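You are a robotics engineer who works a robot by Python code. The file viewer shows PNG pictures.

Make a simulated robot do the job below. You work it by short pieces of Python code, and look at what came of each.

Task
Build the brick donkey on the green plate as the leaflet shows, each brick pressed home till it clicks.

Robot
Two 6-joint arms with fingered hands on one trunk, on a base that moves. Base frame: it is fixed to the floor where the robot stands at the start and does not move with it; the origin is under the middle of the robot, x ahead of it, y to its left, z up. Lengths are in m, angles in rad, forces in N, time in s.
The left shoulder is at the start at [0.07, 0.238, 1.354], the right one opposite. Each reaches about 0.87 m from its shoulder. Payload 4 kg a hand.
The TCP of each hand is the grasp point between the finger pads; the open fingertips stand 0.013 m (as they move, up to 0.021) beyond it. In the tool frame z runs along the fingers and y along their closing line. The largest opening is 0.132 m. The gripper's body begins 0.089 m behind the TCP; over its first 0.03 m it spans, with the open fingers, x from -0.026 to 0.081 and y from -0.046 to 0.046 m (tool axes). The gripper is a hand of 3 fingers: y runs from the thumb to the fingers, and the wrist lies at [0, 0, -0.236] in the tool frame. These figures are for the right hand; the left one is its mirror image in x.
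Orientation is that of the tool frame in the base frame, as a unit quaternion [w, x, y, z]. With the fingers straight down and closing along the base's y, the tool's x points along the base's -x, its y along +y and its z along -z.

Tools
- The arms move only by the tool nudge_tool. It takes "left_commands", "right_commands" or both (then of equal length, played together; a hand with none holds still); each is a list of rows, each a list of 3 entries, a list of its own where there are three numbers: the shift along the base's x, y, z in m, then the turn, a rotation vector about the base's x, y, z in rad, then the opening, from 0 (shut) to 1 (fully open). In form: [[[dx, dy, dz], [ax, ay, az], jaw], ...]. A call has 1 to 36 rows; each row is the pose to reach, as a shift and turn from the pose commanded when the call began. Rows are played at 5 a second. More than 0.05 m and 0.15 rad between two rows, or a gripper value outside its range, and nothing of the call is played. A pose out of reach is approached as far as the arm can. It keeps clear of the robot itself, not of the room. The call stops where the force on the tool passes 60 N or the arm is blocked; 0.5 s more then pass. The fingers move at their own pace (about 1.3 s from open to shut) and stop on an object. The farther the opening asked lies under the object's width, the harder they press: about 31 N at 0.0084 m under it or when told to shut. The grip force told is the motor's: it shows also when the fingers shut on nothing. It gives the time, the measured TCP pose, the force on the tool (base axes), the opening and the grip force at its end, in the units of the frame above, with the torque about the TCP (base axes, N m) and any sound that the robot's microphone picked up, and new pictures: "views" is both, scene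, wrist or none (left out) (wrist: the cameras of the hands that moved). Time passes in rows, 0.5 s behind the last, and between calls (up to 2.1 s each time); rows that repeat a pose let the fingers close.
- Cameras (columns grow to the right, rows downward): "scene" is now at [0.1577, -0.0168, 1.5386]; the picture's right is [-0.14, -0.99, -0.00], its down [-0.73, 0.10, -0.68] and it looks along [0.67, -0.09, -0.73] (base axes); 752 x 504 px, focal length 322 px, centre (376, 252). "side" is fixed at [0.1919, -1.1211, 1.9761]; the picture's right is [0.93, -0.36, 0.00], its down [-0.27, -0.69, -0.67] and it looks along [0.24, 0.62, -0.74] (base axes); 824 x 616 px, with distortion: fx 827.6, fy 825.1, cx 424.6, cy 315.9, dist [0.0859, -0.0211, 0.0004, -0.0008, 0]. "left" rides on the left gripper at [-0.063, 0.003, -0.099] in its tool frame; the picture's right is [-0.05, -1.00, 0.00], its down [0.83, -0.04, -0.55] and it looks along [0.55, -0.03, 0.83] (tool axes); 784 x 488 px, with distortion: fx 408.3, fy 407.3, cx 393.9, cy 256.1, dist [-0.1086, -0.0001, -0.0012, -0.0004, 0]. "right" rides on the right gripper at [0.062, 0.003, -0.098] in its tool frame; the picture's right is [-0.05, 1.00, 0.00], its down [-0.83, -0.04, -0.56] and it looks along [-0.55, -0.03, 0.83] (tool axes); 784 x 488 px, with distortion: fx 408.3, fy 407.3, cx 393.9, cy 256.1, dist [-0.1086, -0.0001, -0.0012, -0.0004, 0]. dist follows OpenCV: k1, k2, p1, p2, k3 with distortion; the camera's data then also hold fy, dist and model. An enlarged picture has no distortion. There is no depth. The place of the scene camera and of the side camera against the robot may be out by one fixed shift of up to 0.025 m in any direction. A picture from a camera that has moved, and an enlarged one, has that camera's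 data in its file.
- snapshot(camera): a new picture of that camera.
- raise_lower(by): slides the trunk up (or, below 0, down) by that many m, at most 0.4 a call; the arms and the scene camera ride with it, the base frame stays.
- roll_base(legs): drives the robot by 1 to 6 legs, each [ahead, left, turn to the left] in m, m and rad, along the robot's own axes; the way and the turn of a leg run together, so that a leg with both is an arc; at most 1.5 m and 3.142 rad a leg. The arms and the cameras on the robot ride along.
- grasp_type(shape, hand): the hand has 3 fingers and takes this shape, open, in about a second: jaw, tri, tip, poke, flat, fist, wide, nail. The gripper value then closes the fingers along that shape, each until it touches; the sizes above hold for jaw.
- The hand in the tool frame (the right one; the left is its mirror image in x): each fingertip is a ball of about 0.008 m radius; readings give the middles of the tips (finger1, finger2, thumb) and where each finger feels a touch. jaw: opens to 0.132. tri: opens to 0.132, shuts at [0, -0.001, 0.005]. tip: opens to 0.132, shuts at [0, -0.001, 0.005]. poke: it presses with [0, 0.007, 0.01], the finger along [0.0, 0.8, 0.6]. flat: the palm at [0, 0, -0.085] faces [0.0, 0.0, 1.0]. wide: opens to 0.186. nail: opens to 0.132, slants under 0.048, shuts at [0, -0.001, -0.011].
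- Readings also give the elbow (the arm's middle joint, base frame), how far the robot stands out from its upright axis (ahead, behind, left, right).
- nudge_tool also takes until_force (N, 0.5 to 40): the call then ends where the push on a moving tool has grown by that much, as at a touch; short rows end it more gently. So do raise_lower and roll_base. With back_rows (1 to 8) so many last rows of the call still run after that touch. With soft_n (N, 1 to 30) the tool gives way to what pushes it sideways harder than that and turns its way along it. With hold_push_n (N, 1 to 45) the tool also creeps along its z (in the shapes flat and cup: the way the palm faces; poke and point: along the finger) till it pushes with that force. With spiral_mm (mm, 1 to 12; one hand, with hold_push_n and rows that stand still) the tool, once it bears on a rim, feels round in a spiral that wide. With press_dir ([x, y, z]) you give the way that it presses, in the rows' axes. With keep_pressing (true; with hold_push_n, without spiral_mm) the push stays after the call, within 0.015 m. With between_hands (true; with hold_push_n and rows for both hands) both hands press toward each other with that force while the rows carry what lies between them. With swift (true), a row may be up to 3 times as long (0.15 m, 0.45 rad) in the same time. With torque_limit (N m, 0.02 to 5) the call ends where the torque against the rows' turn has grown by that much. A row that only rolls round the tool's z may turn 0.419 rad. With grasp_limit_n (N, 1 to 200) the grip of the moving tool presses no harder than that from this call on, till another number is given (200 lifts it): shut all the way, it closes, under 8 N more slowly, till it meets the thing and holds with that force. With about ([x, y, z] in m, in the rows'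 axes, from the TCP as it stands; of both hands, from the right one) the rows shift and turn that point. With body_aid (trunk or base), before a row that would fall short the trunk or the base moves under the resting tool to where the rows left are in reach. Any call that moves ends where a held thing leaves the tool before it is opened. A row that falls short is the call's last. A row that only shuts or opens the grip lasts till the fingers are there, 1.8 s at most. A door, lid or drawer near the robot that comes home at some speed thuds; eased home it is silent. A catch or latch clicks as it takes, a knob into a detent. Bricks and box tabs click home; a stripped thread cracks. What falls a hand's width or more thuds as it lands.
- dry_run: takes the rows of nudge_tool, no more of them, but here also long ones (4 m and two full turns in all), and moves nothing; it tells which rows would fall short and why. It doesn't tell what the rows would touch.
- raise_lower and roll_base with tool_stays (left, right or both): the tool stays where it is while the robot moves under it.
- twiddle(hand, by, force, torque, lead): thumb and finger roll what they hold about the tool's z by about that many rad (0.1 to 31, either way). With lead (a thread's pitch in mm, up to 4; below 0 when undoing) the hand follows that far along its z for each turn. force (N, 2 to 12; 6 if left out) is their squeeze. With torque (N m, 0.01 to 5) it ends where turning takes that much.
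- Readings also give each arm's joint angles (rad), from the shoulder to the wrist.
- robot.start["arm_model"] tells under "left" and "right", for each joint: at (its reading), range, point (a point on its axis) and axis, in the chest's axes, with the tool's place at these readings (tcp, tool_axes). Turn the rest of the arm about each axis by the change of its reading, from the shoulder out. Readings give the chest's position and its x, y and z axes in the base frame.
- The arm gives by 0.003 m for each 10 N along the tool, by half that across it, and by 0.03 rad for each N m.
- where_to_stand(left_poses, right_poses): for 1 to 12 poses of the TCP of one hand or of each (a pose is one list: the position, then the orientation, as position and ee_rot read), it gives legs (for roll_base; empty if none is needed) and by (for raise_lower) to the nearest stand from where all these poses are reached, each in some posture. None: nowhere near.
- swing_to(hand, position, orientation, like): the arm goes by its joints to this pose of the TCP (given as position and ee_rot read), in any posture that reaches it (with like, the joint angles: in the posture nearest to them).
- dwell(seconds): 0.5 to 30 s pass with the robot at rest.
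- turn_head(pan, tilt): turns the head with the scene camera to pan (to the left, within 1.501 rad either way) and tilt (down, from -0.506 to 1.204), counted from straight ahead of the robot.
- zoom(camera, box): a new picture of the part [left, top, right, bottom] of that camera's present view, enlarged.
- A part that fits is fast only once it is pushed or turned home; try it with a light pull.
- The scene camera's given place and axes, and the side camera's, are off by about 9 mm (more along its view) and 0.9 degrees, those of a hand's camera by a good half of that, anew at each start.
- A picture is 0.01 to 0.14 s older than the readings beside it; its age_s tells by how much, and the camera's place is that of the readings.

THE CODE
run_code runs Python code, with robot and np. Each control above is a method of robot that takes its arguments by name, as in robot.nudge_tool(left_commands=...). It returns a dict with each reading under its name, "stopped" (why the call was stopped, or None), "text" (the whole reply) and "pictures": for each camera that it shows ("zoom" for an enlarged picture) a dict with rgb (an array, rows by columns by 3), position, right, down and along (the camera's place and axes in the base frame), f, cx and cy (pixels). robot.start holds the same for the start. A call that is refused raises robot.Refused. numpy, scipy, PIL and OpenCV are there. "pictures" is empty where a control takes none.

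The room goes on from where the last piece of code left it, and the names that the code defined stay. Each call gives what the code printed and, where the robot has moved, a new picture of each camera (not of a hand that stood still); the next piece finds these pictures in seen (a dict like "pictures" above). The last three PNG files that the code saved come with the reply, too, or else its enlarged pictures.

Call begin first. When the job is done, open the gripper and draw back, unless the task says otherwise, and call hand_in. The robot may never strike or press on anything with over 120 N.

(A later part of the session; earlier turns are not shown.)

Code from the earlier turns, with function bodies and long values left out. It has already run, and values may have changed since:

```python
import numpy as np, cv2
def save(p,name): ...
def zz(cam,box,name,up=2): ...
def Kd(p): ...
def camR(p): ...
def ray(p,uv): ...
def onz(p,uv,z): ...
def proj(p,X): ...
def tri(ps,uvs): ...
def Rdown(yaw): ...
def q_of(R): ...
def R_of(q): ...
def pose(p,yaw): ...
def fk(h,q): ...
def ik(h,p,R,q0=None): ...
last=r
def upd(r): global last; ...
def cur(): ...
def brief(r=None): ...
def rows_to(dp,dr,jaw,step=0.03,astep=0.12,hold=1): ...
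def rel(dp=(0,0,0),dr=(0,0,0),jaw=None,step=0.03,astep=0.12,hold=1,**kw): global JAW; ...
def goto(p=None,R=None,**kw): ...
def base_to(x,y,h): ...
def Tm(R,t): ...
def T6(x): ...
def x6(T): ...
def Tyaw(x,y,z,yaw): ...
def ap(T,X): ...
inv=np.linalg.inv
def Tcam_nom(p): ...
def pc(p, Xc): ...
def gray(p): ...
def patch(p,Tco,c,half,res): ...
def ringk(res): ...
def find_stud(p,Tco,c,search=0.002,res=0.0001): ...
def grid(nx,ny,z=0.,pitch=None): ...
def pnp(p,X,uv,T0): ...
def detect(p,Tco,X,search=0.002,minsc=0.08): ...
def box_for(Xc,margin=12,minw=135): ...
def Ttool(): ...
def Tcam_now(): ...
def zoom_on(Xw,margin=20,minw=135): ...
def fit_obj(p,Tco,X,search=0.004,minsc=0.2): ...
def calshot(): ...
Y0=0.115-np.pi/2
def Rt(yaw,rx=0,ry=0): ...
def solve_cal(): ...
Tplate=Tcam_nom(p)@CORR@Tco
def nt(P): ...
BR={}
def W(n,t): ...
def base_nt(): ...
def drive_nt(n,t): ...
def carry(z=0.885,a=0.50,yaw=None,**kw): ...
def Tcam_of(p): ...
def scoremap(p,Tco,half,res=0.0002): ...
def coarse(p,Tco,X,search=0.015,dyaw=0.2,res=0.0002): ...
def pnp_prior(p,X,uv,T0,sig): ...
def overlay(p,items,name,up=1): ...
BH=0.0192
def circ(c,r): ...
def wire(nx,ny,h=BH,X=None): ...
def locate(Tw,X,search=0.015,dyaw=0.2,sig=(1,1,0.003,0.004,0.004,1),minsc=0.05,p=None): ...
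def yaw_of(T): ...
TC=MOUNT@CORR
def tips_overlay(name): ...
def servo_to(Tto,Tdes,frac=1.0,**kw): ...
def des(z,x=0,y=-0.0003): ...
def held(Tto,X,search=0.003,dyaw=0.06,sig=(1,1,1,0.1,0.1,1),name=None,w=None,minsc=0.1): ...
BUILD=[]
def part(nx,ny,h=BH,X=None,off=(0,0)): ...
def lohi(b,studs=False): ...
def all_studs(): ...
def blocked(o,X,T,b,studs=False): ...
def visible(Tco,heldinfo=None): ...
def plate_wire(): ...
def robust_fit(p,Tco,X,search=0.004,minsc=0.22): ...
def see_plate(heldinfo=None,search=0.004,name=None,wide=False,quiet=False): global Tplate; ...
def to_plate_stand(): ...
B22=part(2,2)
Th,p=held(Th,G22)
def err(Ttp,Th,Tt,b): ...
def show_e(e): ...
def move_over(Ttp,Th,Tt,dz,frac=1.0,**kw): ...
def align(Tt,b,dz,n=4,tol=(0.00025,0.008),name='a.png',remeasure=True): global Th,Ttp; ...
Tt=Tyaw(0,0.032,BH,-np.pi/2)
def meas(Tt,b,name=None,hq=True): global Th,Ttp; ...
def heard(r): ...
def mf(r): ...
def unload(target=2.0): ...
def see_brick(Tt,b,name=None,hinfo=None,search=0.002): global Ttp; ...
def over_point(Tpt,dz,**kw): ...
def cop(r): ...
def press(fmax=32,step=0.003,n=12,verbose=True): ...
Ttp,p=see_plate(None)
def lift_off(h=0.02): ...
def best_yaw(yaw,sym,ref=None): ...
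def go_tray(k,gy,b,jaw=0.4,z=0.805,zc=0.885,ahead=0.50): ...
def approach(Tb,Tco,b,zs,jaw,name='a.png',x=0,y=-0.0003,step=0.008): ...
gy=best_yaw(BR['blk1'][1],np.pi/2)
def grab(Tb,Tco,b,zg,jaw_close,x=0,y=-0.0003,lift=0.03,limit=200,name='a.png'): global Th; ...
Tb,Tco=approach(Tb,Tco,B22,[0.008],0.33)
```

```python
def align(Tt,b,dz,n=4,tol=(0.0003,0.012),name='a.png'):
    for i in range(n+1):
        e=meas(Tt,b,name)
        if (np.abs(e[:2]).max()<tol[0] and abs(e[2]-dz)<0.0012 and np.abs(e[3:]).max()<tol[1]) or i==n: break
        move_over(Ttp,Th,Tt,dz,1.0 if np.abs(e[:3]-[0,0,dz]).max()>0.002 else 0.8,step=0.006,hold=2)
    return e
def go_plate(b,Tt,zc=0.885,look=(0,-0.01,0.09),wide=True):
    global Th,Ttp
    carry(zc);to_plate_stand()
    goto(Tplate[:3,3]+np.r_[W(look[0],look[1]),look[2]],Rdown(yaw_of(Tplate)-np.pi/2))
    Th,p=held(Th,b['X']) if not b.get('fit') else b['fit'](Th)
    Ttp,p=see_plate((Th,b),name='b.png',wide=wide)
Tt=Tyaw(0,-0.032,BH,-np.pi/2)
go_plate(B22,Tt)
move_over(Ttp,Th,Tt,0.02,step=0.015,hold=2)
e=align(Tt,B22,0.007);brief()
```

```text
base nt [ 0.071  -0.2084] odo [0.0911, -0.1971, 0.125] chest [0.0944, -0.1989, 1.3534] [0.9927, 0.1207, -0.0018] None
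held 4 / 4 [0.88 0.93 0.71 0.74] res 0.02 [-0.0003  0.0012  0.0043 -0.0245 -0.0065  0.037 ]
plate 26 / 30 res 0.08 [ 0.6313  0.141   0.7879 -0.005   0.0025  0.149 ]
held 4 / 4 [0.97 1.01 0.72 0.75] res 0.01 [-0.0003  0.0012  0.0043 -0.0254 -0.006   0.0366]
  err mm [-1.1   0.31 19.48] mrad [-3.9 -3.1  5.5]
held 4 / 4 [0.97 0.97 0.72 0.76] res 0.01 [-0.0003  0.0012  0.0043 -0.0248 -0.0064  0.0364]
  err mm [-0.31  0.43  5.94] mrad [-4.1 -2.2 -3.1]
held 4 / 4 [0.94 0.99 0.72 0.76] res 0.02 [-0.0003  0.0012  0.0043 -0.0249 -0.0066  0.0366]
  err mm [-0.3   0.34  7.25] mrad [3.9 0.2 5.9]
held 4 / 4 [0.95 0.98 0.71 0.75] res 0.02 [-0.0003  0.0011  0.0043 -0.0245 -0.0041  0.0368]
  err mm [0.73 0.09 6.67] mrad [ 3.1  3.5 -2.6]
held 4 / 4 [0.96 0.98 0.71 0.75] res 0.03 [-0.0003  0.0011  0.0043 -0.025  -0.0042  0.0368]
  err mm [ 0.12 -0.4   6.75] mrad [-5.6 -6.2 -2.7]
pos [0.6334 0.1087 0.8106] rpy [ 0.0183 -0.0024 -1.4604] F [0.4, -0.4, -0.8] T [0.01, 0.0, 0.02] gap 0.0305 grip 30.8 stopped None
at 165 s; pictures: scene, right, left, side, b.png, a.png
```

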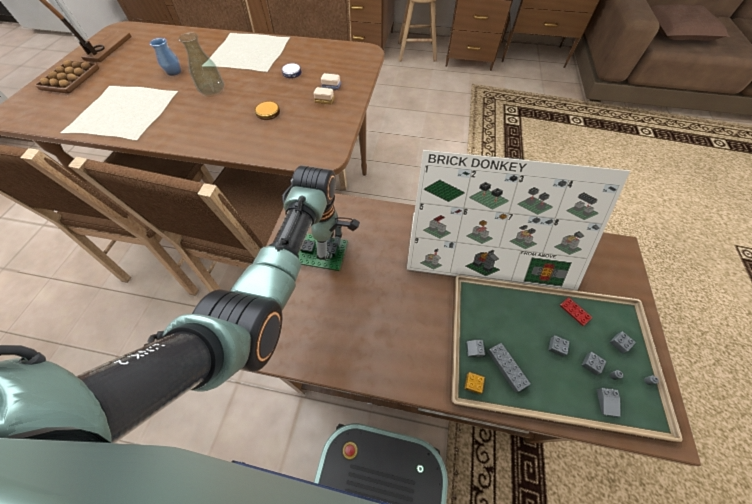

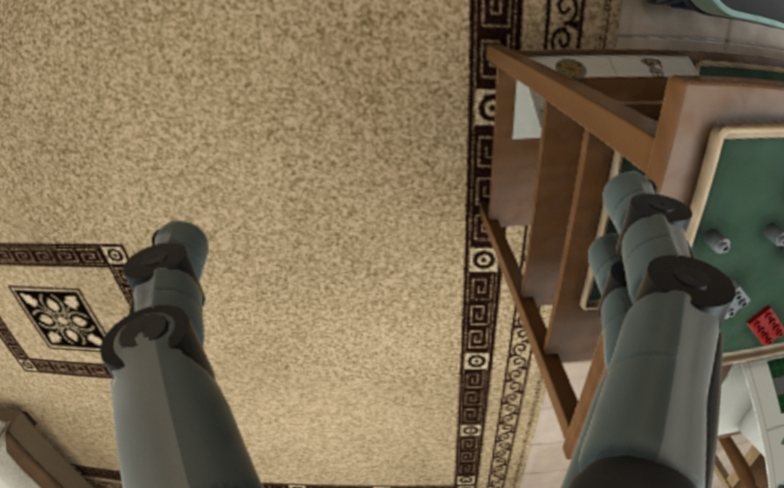

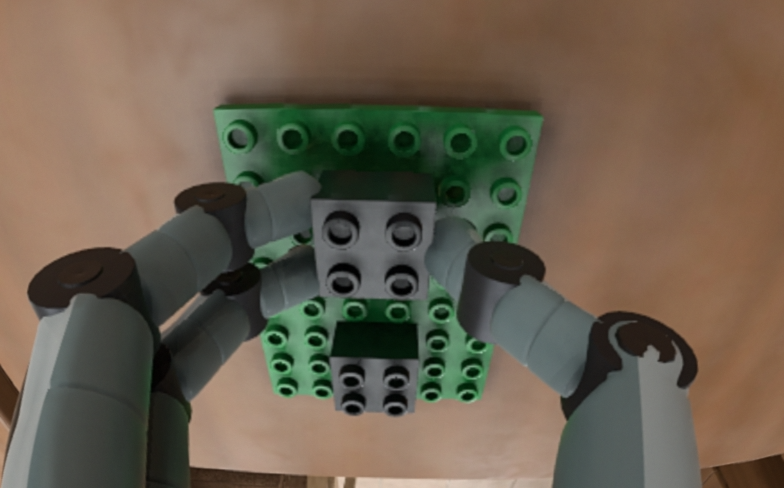

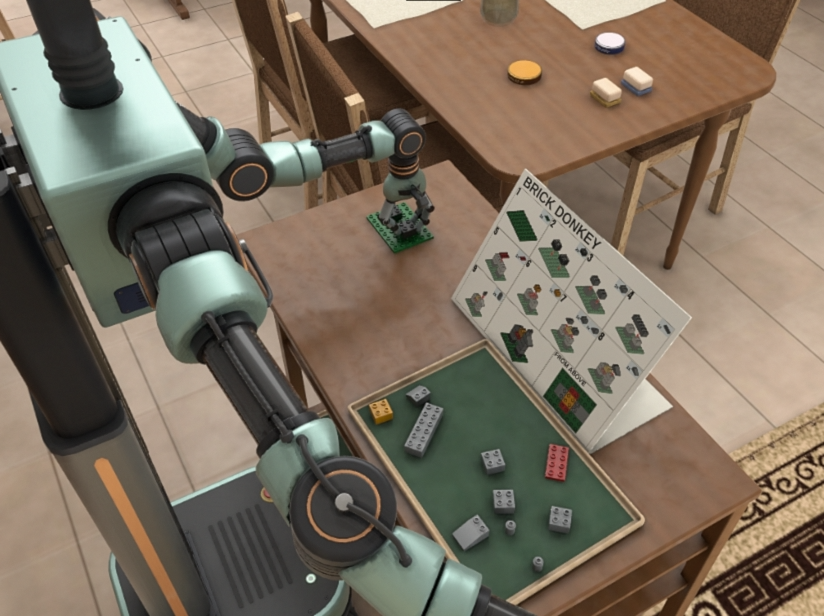

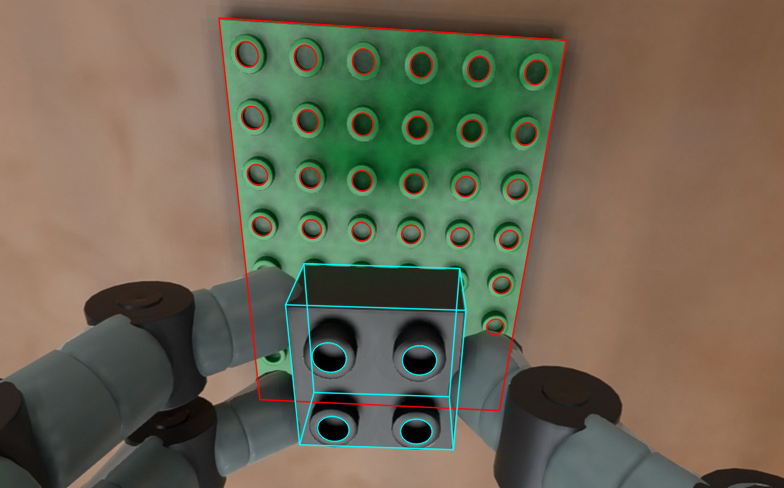

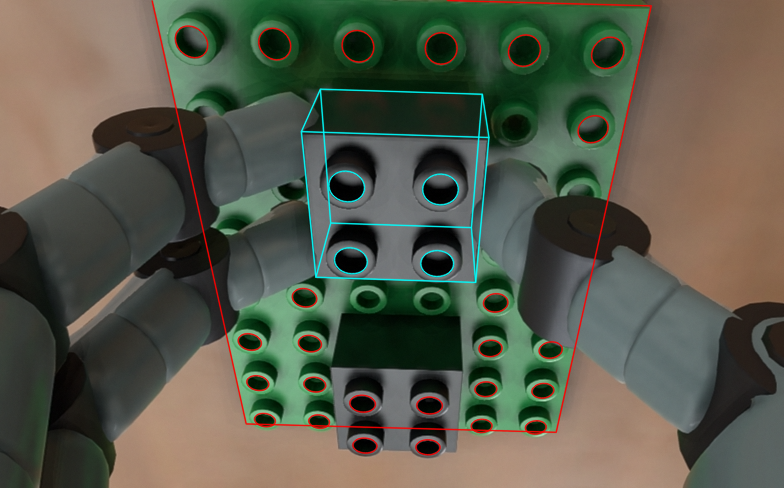

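```python
def set_down(Tt,b,e,f=8,name='a.png'):
    Rw=(Tplate@Tt)[:3,:3]
    r=rel(Rw@np.r_[-e[:2]*0.7,-(e[2]-0.0030)],step=0.001,hold=2);print('  F',mf(r),cop(r).round(1))
    e=meas(Tt,b,name)
    for i in range(4):
        if mf(last)[2]>f: break
        F=mf(last);lat=np.clip(F[:2]*0.00012,-0.0005,0.0005) if F[2]>2 else np.zeros(2)
        r=rel([lat[0],lat[1],-0.002],step=0.001,hold=2);print('  F',mf(r),cop(r).round(1),'click' in r['text'])
        e=meas(Tt,b,name)
    return e
e=set_down(Tt,B22,e)
```

```text
F [0.02 0.15 0.51] [ -0.3 -42. ]
held 4 / 4 [0.95 0.96 0.71 0.75] res 0.01 [-0.0003  0.0011  0.0044 -0.0246 -0.0018  0.0374]
  err mm [-0.24 -0.05  3.51] mrad [-4.9 -3.  -0.6]
  F [-0.81  0.59  4.23] [-4.6  0.6] False
held 4 / 4 [0.95 0.96 0.71 0.74] res 0.03 [-0.0002  0.0011  0.0046 -0.0249  0.0026  0.0378]
  err mm [-0.26 -0.05  3.15] mrad [-3.7  2.1 -0.4]
  F [-0.34  1.12  7.18] [ 3.4 -0.6] False
held 4 / 4 [0.95 0.96 0.71 0.75] res 0.02 [-0.0002  0.0011  0.0048 -0.0244  0.0073  0.0378]
  err mm [-0.26 -0.03  3.01] mrad [-0.9  7.  -0.2]
  F [-1.51  0.62  9.03] [1.1 1.3] False
held 4 / 4 [0.94 0.96 0.71 0.74] res 0.02 [-0.0002  0.001   0.0049 -0.0251  0.0087  0.0385]
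  err mm [-0.3  -0.06  2.86] mrad [-2.7  8.   0.6]
at 169 s; pictures: scene, left, side, a.png
```

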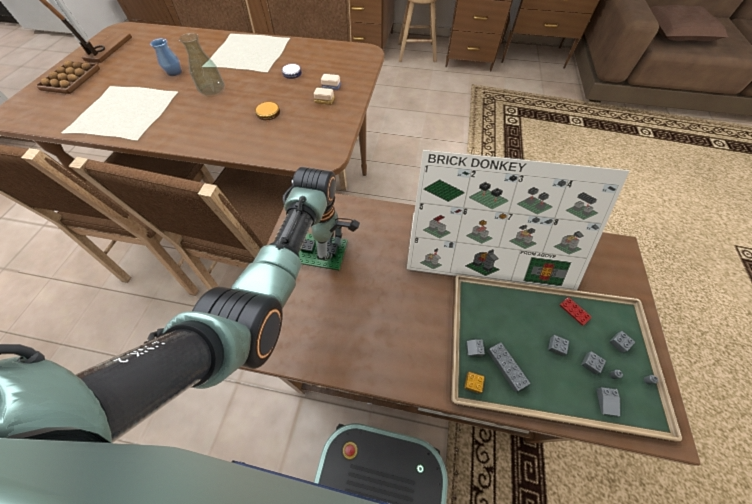

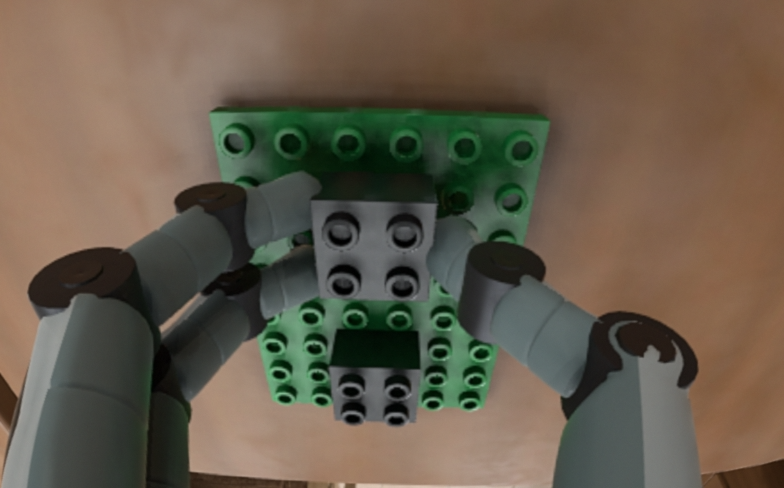

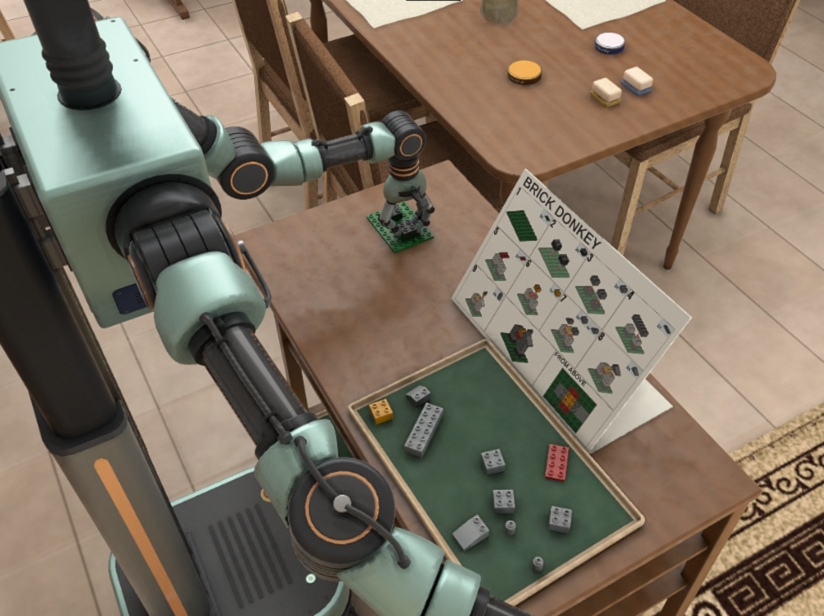

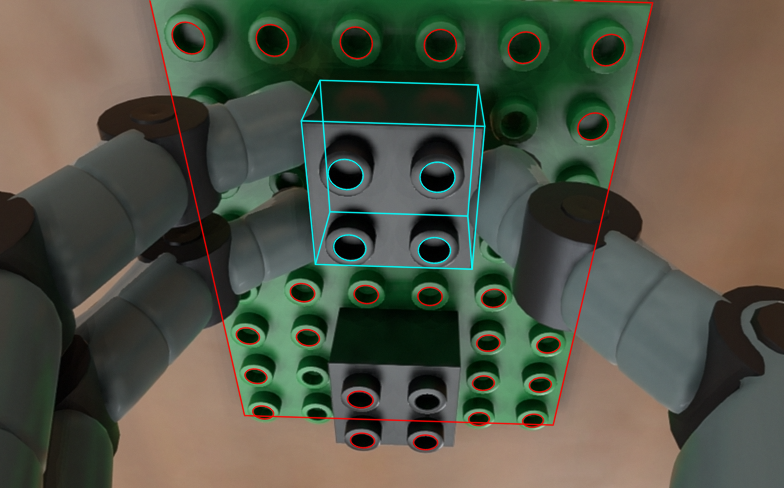

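```python
def release(jaw=0.33,up=0.025):
    unload(0.0);r=rel(jaw=jaw,hold=4);heard(r);r=rel([0,0,up],step=0.005,hold=1)
def top_press(Tpt,fmax=36,dz0=0.03,off=(0,0.0012),shut=True):
    global Ttp
    P=Tpt@Tyaw(-off[0],-off[1],0,0)
    Ttp,p=see_plate(None,quiet=True);over_point(P,dz0,step=0.008)
    if shut: r=rel(jaw=0.0,hold=5,grasp_limit_n=200)
    Ttp,p=see_plate(None,quiet=True);over_point(P,0.020,step=0.004,hold=2)
    Ttp,p=see_plate(None,quiet=True);d=ap(inv(Ttp@P),[0,0,0]);print('TCP in target',d)
    r=rel((Tplate@P)[:3,:3]@[-d[0]*0.6,-d[1]*0.6,-0.003],step=0.001,hold=1)
    return press(fmax,n=14)
release();e=see_brick(Tt,B22)
if np.abs(e[:2]).max()<0.0008 and e[2]<0.004:
    print(top_press(Tt));lift_off();e=see_brick(Tt,B22,'a.png')
```

```text
unloaded [0.64 0.01 0.16]
   left_wrist_force: [0.7, 0.0, -1.7] | left_mean force: [0.12, 0.12, 0.28] | left_finger_gap: 0.0431 | left_grip_force: 0.0
plate 34 / 40 res 0.1 [ 0.6313  0.1412  0.7894 -0.0009  0.0012  0.1491]
held 4 / 4 [0.84 0.86 0.66 0.66] res 0.01 [-0.0005 -0.0005 -0.0215 -0.0249  0.0046  0.0363]
  err mm [-0.1  -0.08  2.9 ] mrad [-2.1  4.7  0.7]
TCP in target [-0.0002 -0.0001  0.0201]
  z 0.8242 F [0.09 0.14 5.52] cop [-7.5 -2.1] gap 0.0 []
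  z 0.8222 F [ 0.14 -0.23  6.97] cop [-8.9 -8.2] gap 0.0 []
  z 0.82 F [ 0.17  1.07 10.45] cop [-6.  -0.4] gap 0.0 []
  z 0.8197 F [-1.21  1.16 15.29] cop [-5.5 -0.3] gap 0.0 []
  z 0.8184 F [-1.75  0.64 18.96] cop [-10.4  -3.1] gap 0.0 []
  z 0.818 F [ 0.61  1.79 21.89] cop [-9.5 -3.8] gap 0.0 []
  z 0.8185 F [ 0.64  0.49 26.63] cop [-9.7 -4.4] gap 0.0 ['heard: click']
True
unloaded [0.83 0.22 1.81]
plate 40 / 40 res 0.09 [ 0.6286  0.1406  0.7888 -0.0006  0.001   0.1449]
held 4 / 4 [0.77 0.81 0.63 0.65] res 0.0 [-0.0004 -0.0017 -0.0312 -0.0026  0.0019  0.0015]
  err mm [-0.18 -0.02  0.06] mrad [ 0.2  3.2 -0.9]
at 198 s; pictures: scene, left, side, a.png
```

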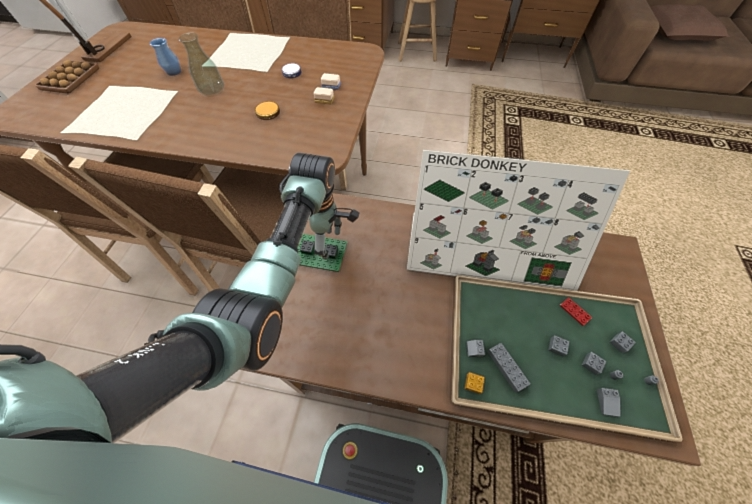

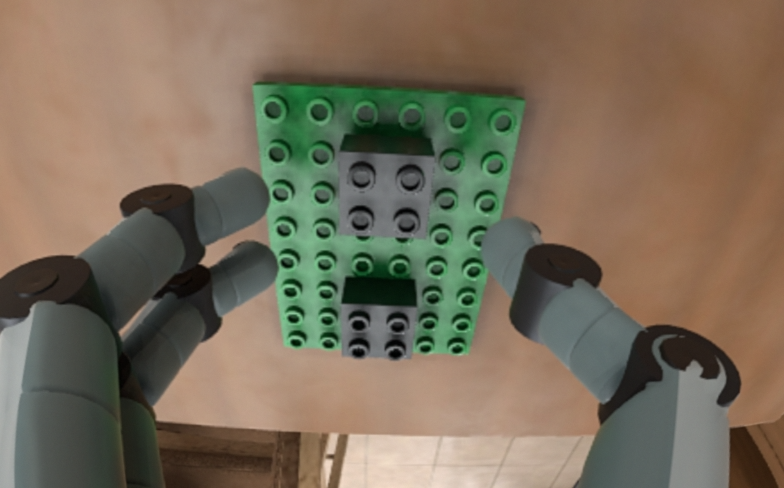

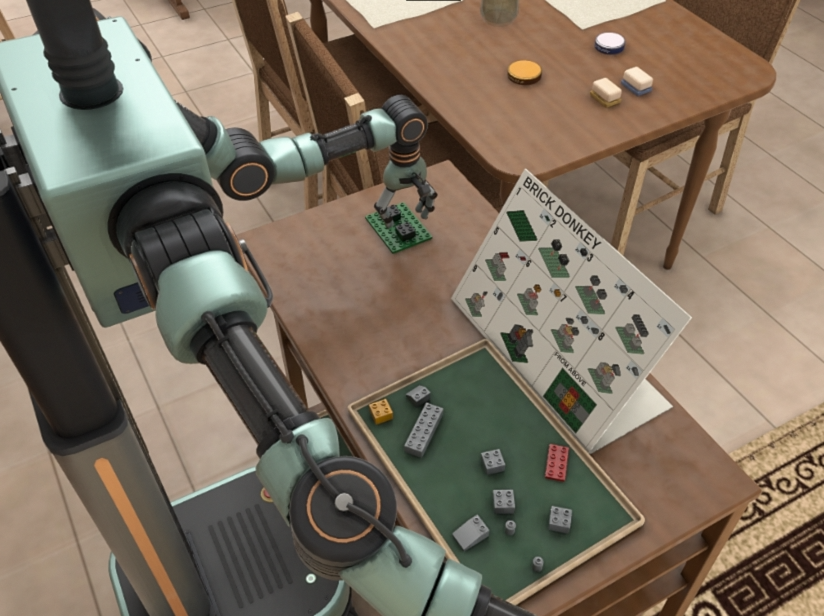

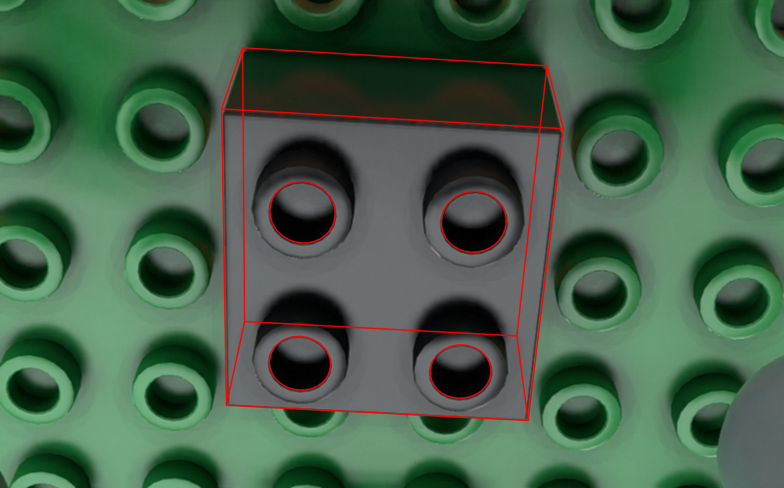

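```python
BUILD.append(dict(B22,T=Tt,name='blk_front'))
rel([0,0,0.03])
gy=best_yaw(BR['g1'][1],np.pi/2)
Tb,Tco,p=go_tray('g1',gy,B22)
Tb,Tco=approach(Tb,Tco,B22,[0.022,0.008],0.33)
print(grab(Tb,Tco,B22,-0.0058,0.15))
```

```text
base nt [ 0.0097 -0.8089] odo [0.1026, -0.8013, 0.12] chest [0.1024, -0.8024, 1.3573] [0.993, 0.1181, -0.0018] None
loc 4 / 4 sc [0.5  0.52 0.49 0.5 ] res 0.05 [ 0.5714 -0.4681  0.8057 -0.0027  0.0007 -1.6811]
loc 4 / 4 sc [0.53 0.54 0.49 0.48] res 0.05 [ 0.5703 -0.4687  0.8077 -0.0008  0.0042 -1.6812]
   in tool [ 0.0001  0.0011 -0.0216  0.0003  0.005   0.0037] [0.19 0.03 0.12]
loc 4 / 4 sc [0.58 0.59 0.5  0.5 ] res 0.04 [ 0.5704 -0.469   0.8069  0.0018  0.0056 -1.6805]
   in tool [-0.0002 -0.0009 -0.0083 -0.0047  0.0022 -0.0052] [ 0.02 -0.16 -0.07]
loc 4 / 4 sc [0.63 0.65 0.51 0.51] res 0.02 [ 0.5698 -0.4683  0.8074  0.0028  0.0053 -1.6793]
   in tool [ 0.0001 -0.0006  0.0064  0.0017  0.0042  0.0016] [ 0.07 -0.12 -0.04]
   left_wrist_force: [0.0, 0.2, 0.2] | left_mean force: [0.05, -0.17, 0.05] | left_finger_gap: 0.0284 | left_grip_force: 31.5 | left_touch: [[-0.0123, 0.0165, 0.0048], [0.0116, 0.0172, 0.0048], [-0.0003, -0.0154, 0.0032]]
   left_wrist_force: [0.3, -0.5, -0.5] | left_finger_gap: 0.0284 | left_grip_force: 31.3 | left_touch: [[-0.0126, 0.017, 0.0059], [0.0109, 0.0176, 0.0051], [0.0007, -0.0153, 0.0035]]
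held 4 / 4 [0.64 0.66 0.5  0.5 ] res 0.02 [ 0.0001  0.0015  0.0069 -0.0245  0.0012  0.0168]
True
at 213 s; pictures: scene, right, left, side, a.png
```

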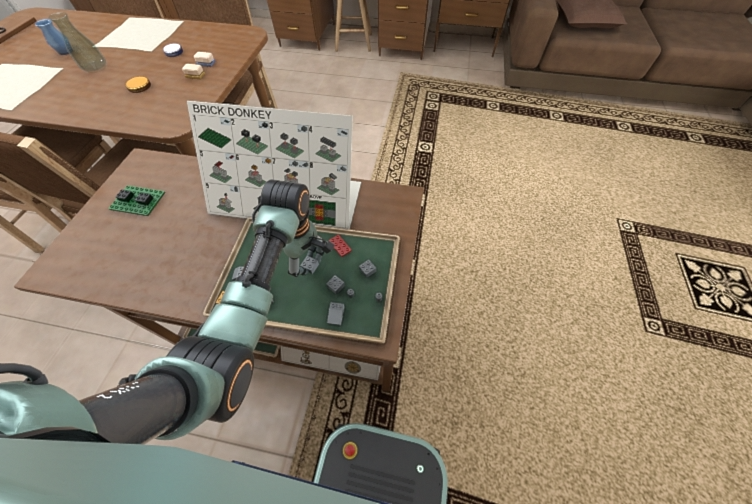

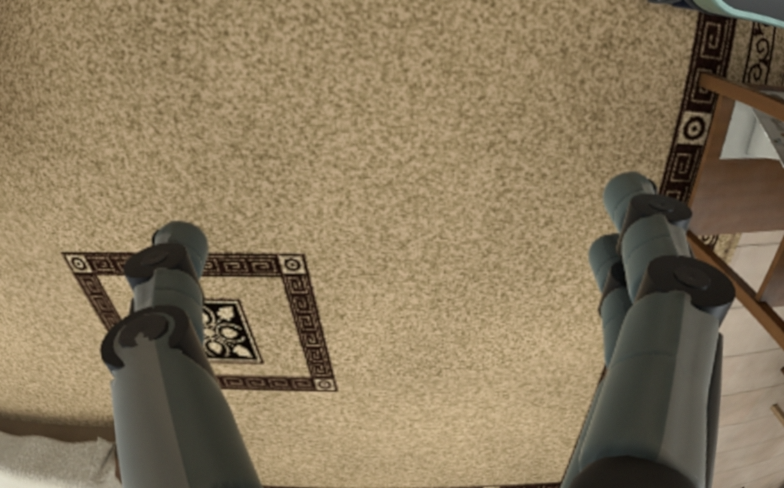

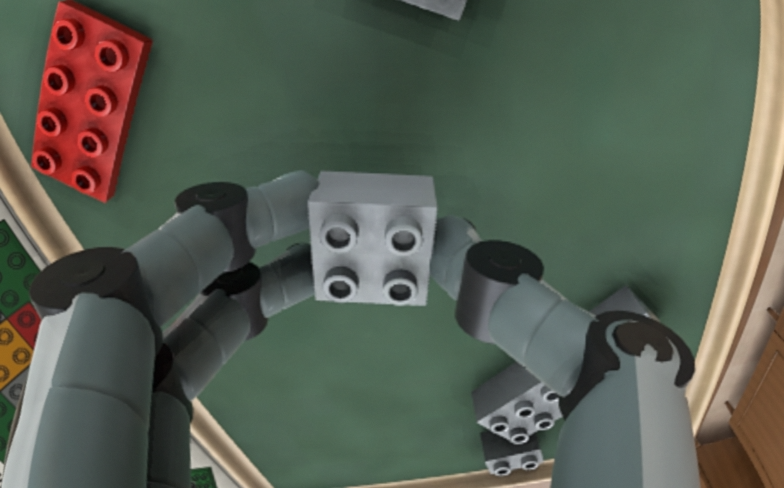

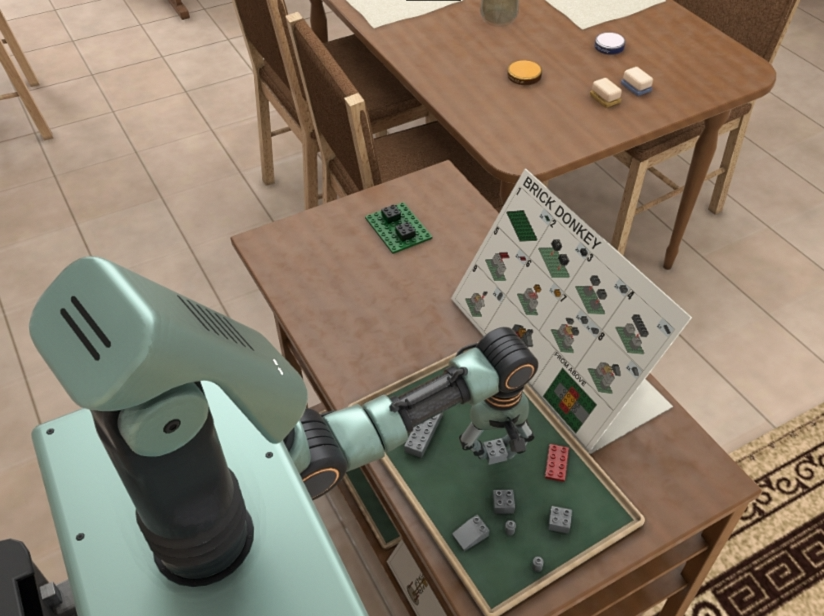

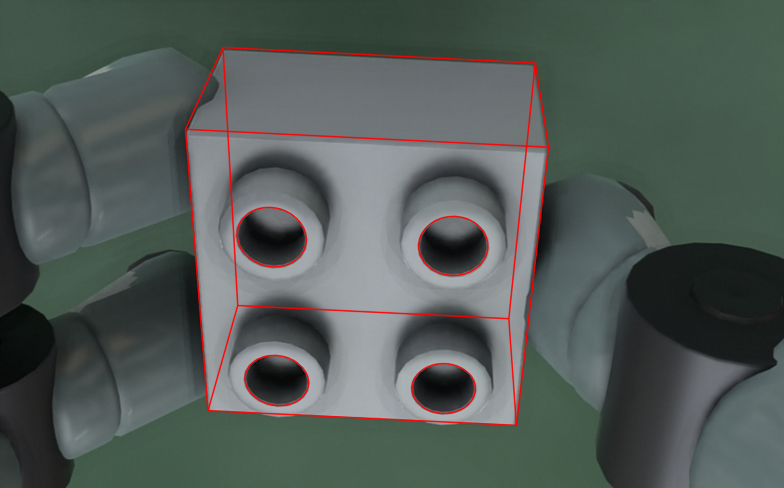

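```python
Tt=Tyaw(0,0.032,2*BH,-np.pi/2)
go_plate(B22,Tt,look=(0,-0.015,0.10))
move_over(Ttp,Th,Tt,0.02,step=0.015,hold=2)
e=align(Tt,B22,0.007,tol=(0.0004,0.012));brief()
if np.abs(e[:2]).max()<0.001: e=set_down(Tt,B22,e)
```

```text
base nt [ 0.0655 -0.1995] odo [0.0894, -0.1886, 0.125] chest [0.088, -0.1907, 1.3543] [0.9927, 0.1209, -0.0018] None
held 4 / 4 [0.57 0.59 0.48 0.47] res 0.03 [ 0.0001  0.0015  0.0068 -0.0253 -0.0025  0.0166]
plate 21 / 27 res 0.07 [ 0.6279  0.1417  0.788  -0.0025  0.      0.1435]
held 4 / 4 [0.56 0.59 0.47 0.46] res 0.01 [ 0.0001  0.0015  0.0068 -0.0268 -0.0021  0.0172]
  err mm [-1.22  0.15 19.47] mrad [-3.6 -5.6  6.7]
held 4 / 4 [0.56 0.59 0.47 0.46] res 0.01 [ 0.0001  0.0015  0.0068 -0.0266 -0.0022  0.017 ]
  err mm [-0.26  0.    8.02] mrad [ 1.8 -3.5 -1.9]
pos [0.6216 0.1734 0.8282] rpy [ 0.0282 -0.0018 -1.4448] F [0.2, 0.6, 0.4] T [0.0, 0.02, 0.0] gap 0.0286 grip 31.0 stopped None
  F [-0.19  0.15  0.55] [-17.5  48.1]
held 4 / 4 [0.56 0.59 0.47 0.46] res 0.03 [ 0.0001  0.0016  0.0068 -0.0272 -0.0003  0.0181]
  err mm [-0.24  0.04  3.59] mrad [ 1.6 -2.6 -0.4]
  F [-0.69 -0.31  5.15] [-2.1  0.8] False
held 4 / 4 [0.56 0.59 0.47 0.46] res 0.01 [ 0.0001  0.0016  0.0071 -0.0298 -0.0051  0.0184]
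  err mm [-0.25  0.05  3.14] mrad [ 0.8 -8.9 -0.2]
  F [-1.49  0.38  8.01] [-1.3 -4.4] False
held 4 / 4 [0.57 0.59 0.47 0.47] res 0.03 [ 0.      0.0015  0.0073 -0.0317 -0.0022  0.0178]
  err mm [-0.34  0.02  3.  ] mrad [-0.3 -4.5 -0.3]
at 226 s; pictures: scene, right, left, side, b.png, a.png
```

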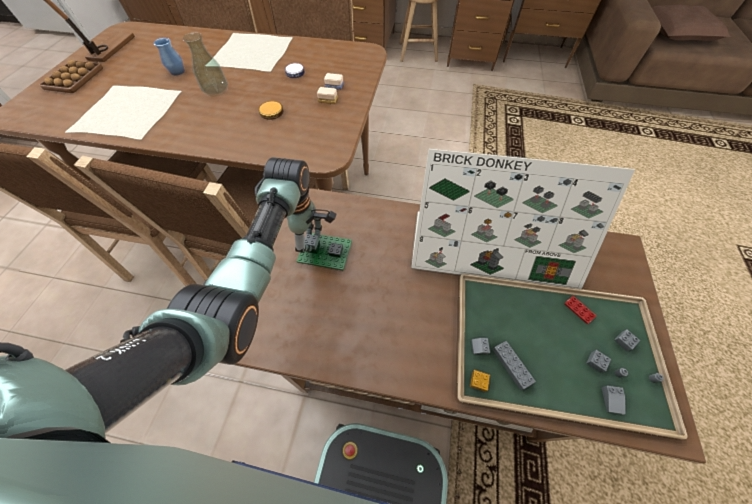

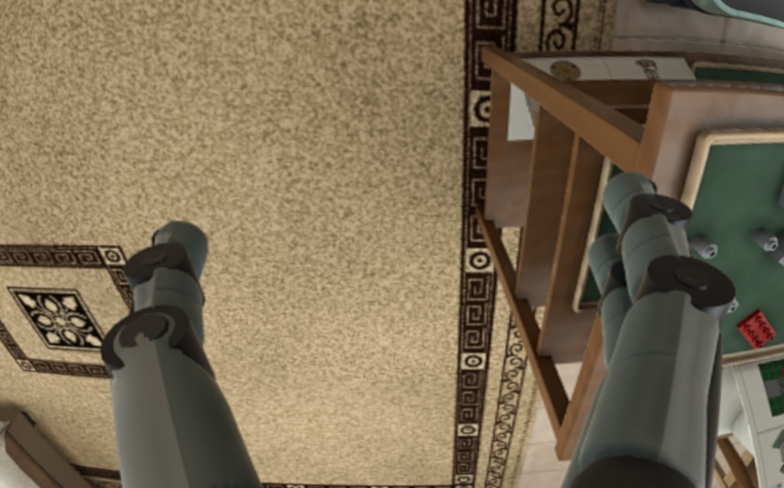

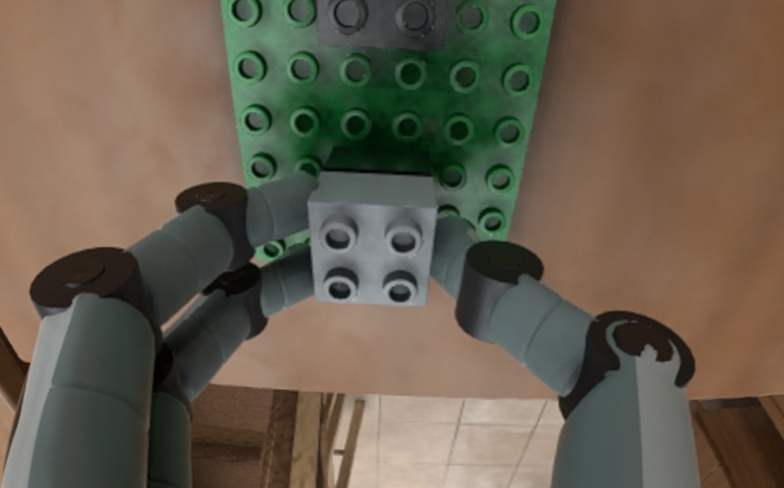

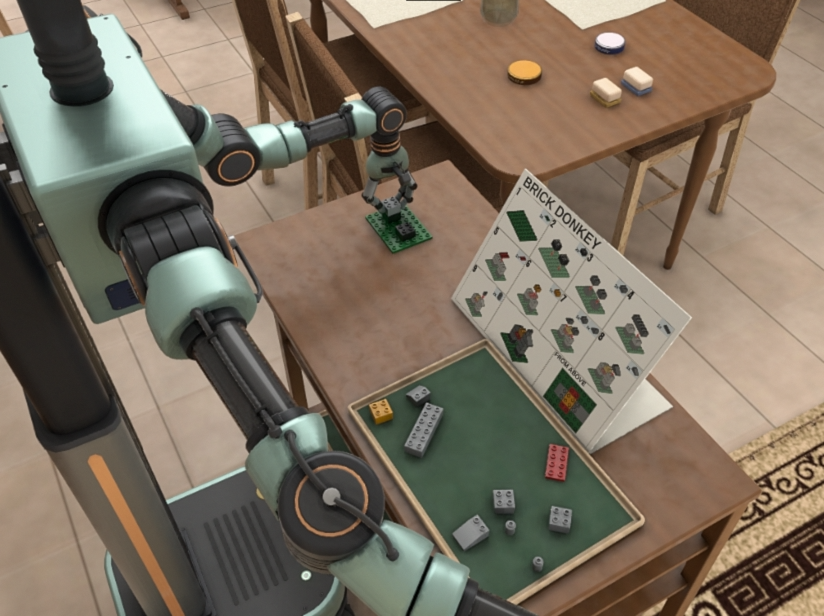

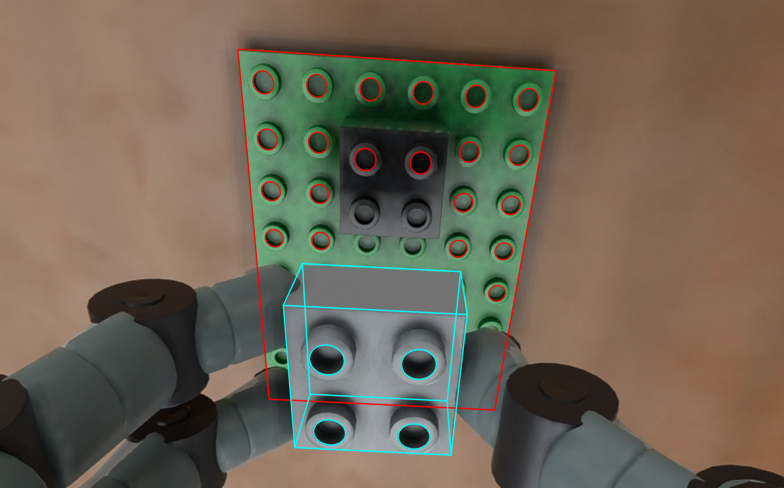

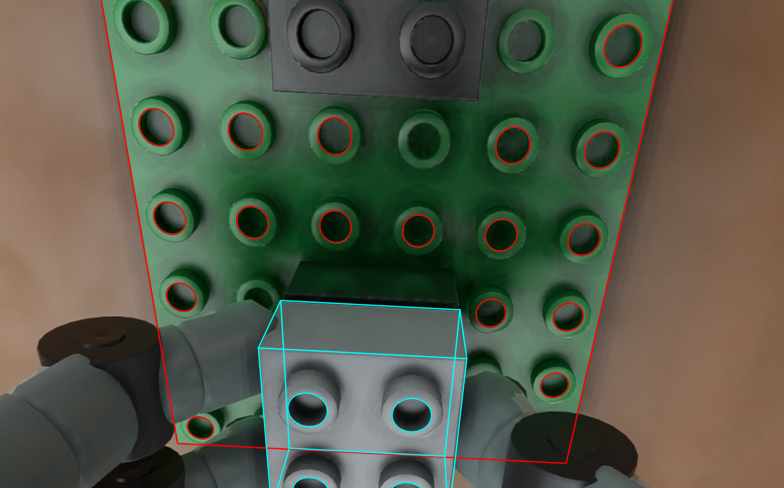

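```python
def grip_press(Tt,b,fmax=32,n=12,slip=0.003,step=0.0025):
    z0=Th[2,3]
    for i in range(n):
        F=mf(last);lat=np.clip(F[:2]*0.00015,-0.0007,0.0007)
        r=rel([lat[0],lat[1],-step],step=0.001,hold=2);ck='click' in r['text'];print('  F',mf(r),cop(r).round(1),'gap',r['left_finger_gap'],'CLICK' if ck else '')
        e=meas(Tt,b,'a.png')
        if ck or mf(r)[2]>fmax or z0-Th[2,3]>slip or r['stopped']: return ck,e
    return False,e
print(grip_press(Tt,B22))
```

```text
F [-2.33 -0.47  9.75] [-3.   1.7] gap 0.0287 
held 4 / 4 [0.57 0.6  0.47 0.47] res 0.01 [-0.      0.0014  0.0074 -0.0311 -0.0081  0.0179]
  err mm [-0.23  0.    1.52] mrad [ 0.3 -9.5 -0. ]
  F [-1.66  0.35 10.97] [ 0.1 -1.3] gap 0.0287 CLICK
held 4 / 4 [0.56 0.6  0.47 0.47] res 0.03 [-0.      0.0016  0.0075 -0.033  -0.0013  0.0176]
  err mm [-0.29  0.05  0.16] mrad [ 0.3 -1.8  0.1]
(True, array([-0.0003,  0.0001,  0.0002,  0.0003, -0.0018,  0.0001]))
at 228 s; pictures: scene, left, side, a.png
```

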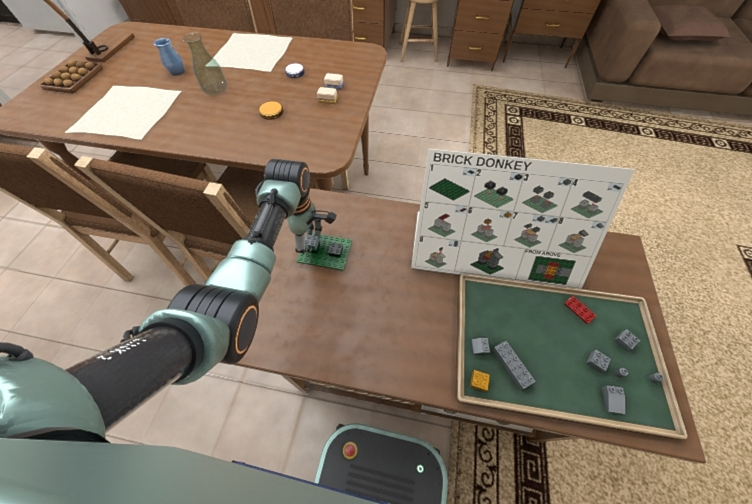

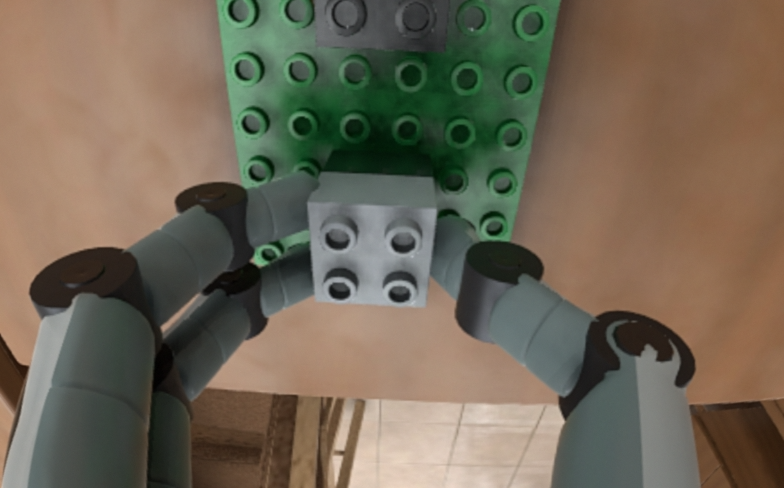

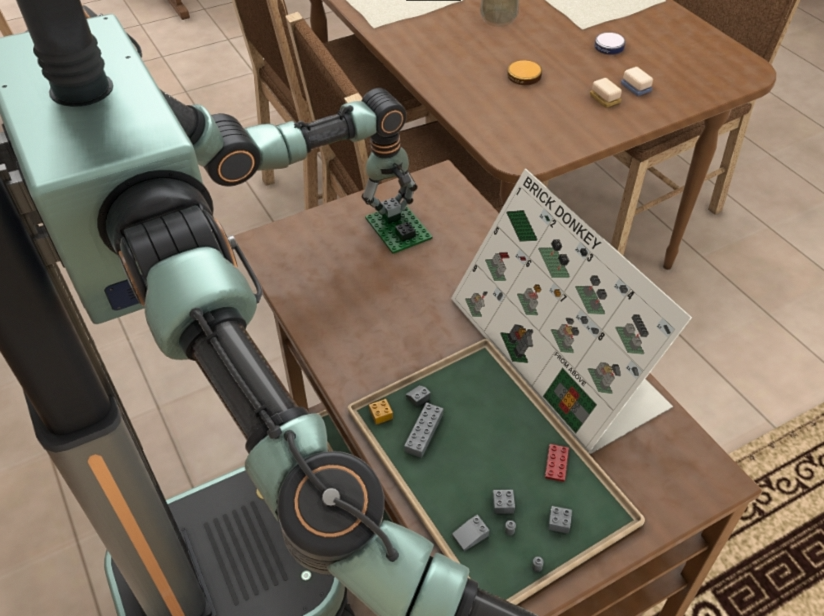

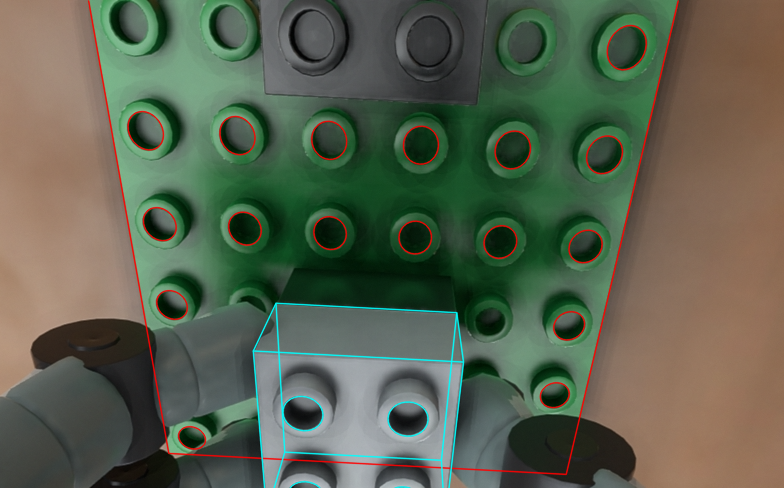

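```python
unload(0.0);rel([0,0,0.0005],hold=2);print(mf(last))
r=rel([-0.001,0.022,0],step=0.002,hold=2,until_force=6);heard(r)
Tplate=Tyaw(-0.001,0.022,0,0)@Tplate
e=meas(Tt,B22);print(x6(Tplate))
release();e=see_brick(Tt,B22,'a.png')
BUILD.append(dict(B22,T=Tt,name='g_rear'))
```

```text
unloaded [-0.08 -0.49 -0.04]
[-0.34 -0.21 -0.11]
   left_wrist_force: [0.0, 0.2, -0.4] | left_mean force: [-0.2, 0.03, -0.33] | left_finger_gap: 0.0288 | left_grip_force: 30.8 | left_touch: [[-0.0122, 0.0166, 0.0039], [0.0112, 0.0169, 0.0048], [0.0003, -0.0149, 0.0029]]
held 4 / 4 [0.56 0.59 0.47 0.46] res 0.03 [ 0.0001  0.0014  0.007  -0.028   0.0014  0.0172]
  err mm [-0.27  0.03  0.19] mrad [-1.2 -0.7  0.1]
[ 0.6263  0.1637  0.7897 -0.001  -0.0011  0.1436]
unloaded [-0.2   0.03 -0.33]
   left_wrist_force: [0.2, -0.1, -0.2] | left_mean force: [0.11, 0.1, 0.22] | left_finger_gap: 0.0429 | left_grip_force: 0.1
plate 19 / 24 res 0.13 [0.6259 0.164  0.7877 0.0003 0.0007 0.1426]
held 4 / 4 [0.53 0.54 0.46 0.44] res 0.01 [ 0.0004  0.0004 -0.0187 -0.0304 -0.0005  0.0173]
  err mm [-0.14 -0.01  0.25] mrad [-1.7 -1.6  0.1]
at 237 s; pictures: scene, left, side, a.png
```

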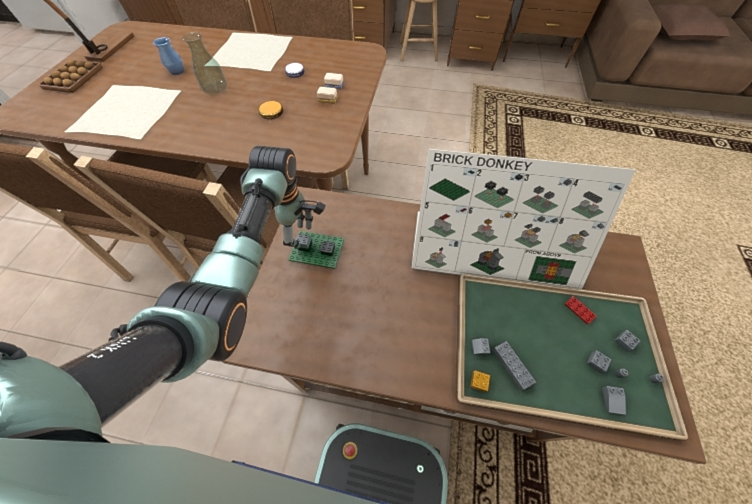

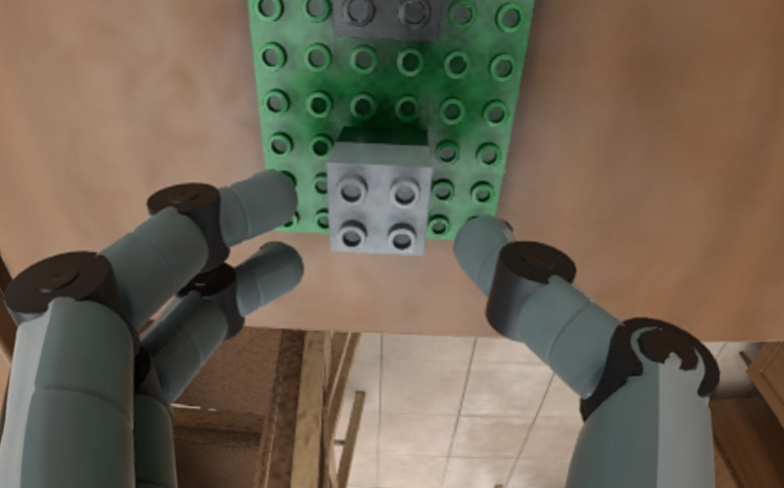

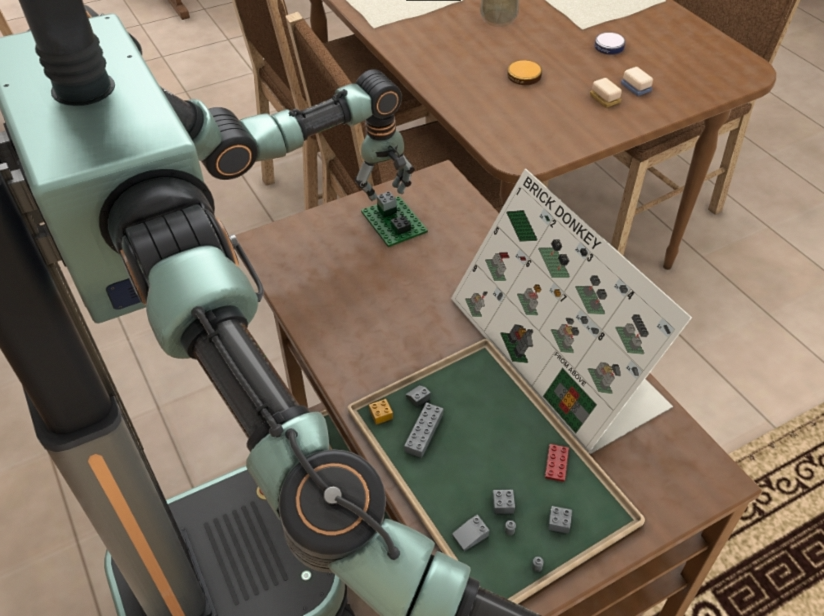

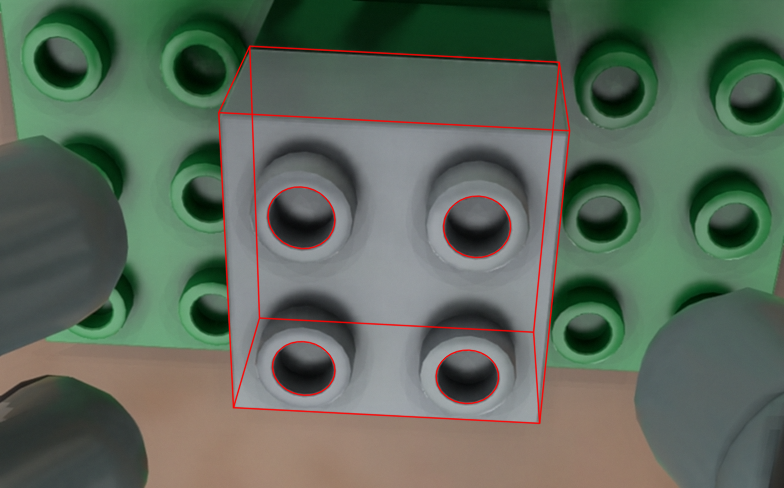

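```python
rel([0,0,0.03])
gy=best_yaw(BR['g2'][1],np.pi/2)
Tb,Tco,p=go_tray('g2',gy,B22)
Tb,Tco=approach(Tb,Tco,B22,[0.022,0.008],0.33)
print(grab(Tb,Tco,B22,-0.0058,0.15))
```

```text
base nt [-0.0107 -0.8624] odo [0.0852, -0.8556, 0.115] chest [0.0883, -0.8579, 1.359] [0.993, 0.118, -0.0019] None
loc 4 / 4 sc [0.52 0.52 0.52 0.53] res 0.03 [ 0.5567 -0.5426  0.8067 -0.0008  0.0009 -1.9227]
loc 4 / 4 sc [0.55 0.54 0.5  0.5 ] res 0.03 [ 0.5561 -0.5425  0.8065  0.0001  0.0027 -1.9238]
   in tool [ 0.0001 -0.0003 -0.0212 -0.0056 -0.0002  0.0094] [-0.16 -0.06 -0.05]
loc 4 / 4 sc [0.6  0.6  0.51 0.51] res 0.05 [ 0.5564 -0.5415  0.807   0.0027  0.0033 -1.9221]
   in tool [-0.0004 -0.0001 -0.008  -0.0019  0.0019 -0.0075] [-0.08 -0.03 -0.32]
loc 4 / 4 sc [0.64 0.64 0.52 0.51] res 0.01 [ 0.5577 -0.5423  0.8059  0.0033  0.0041 -1.9247]
   in tool [ 0.0009 -0.0008  0.0048 -0.001   0.0004  0.001 ] [ 0.56 -0.3   0.03]
   left_wrist_force: [0.2, 0.3, 0.1] | left_mean force: [-0.15, -0.31, 0.04] | left_finger_gap: 0.0291 | left_grip_force: 31.2 | left_touch: [[-0.0119, 0.0174, 0.0051], [0.0111, 0.0161, 0.0053], [-0.0007, -0.0152, 0.0036]]
   left_wrist_force: [-0.2, 0.3, 0.0] | left_finger_gap: 0.0291 | left_grip_force: 30.9 | left_touch: [[-0.012, 0.0169, 0.0051], [0.0116, 0.0157, 0.0048], [0.0002, -0.0151, 0.003]]
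held 4 / 4 [0.64 0.64 0.5  0.5 ] res 0.02 [ 0.001   0.0009  0.0061 -0.0292  0.0081  0.0243]
True
at 254 s; pictures: scene, right, left, side, a.png
```

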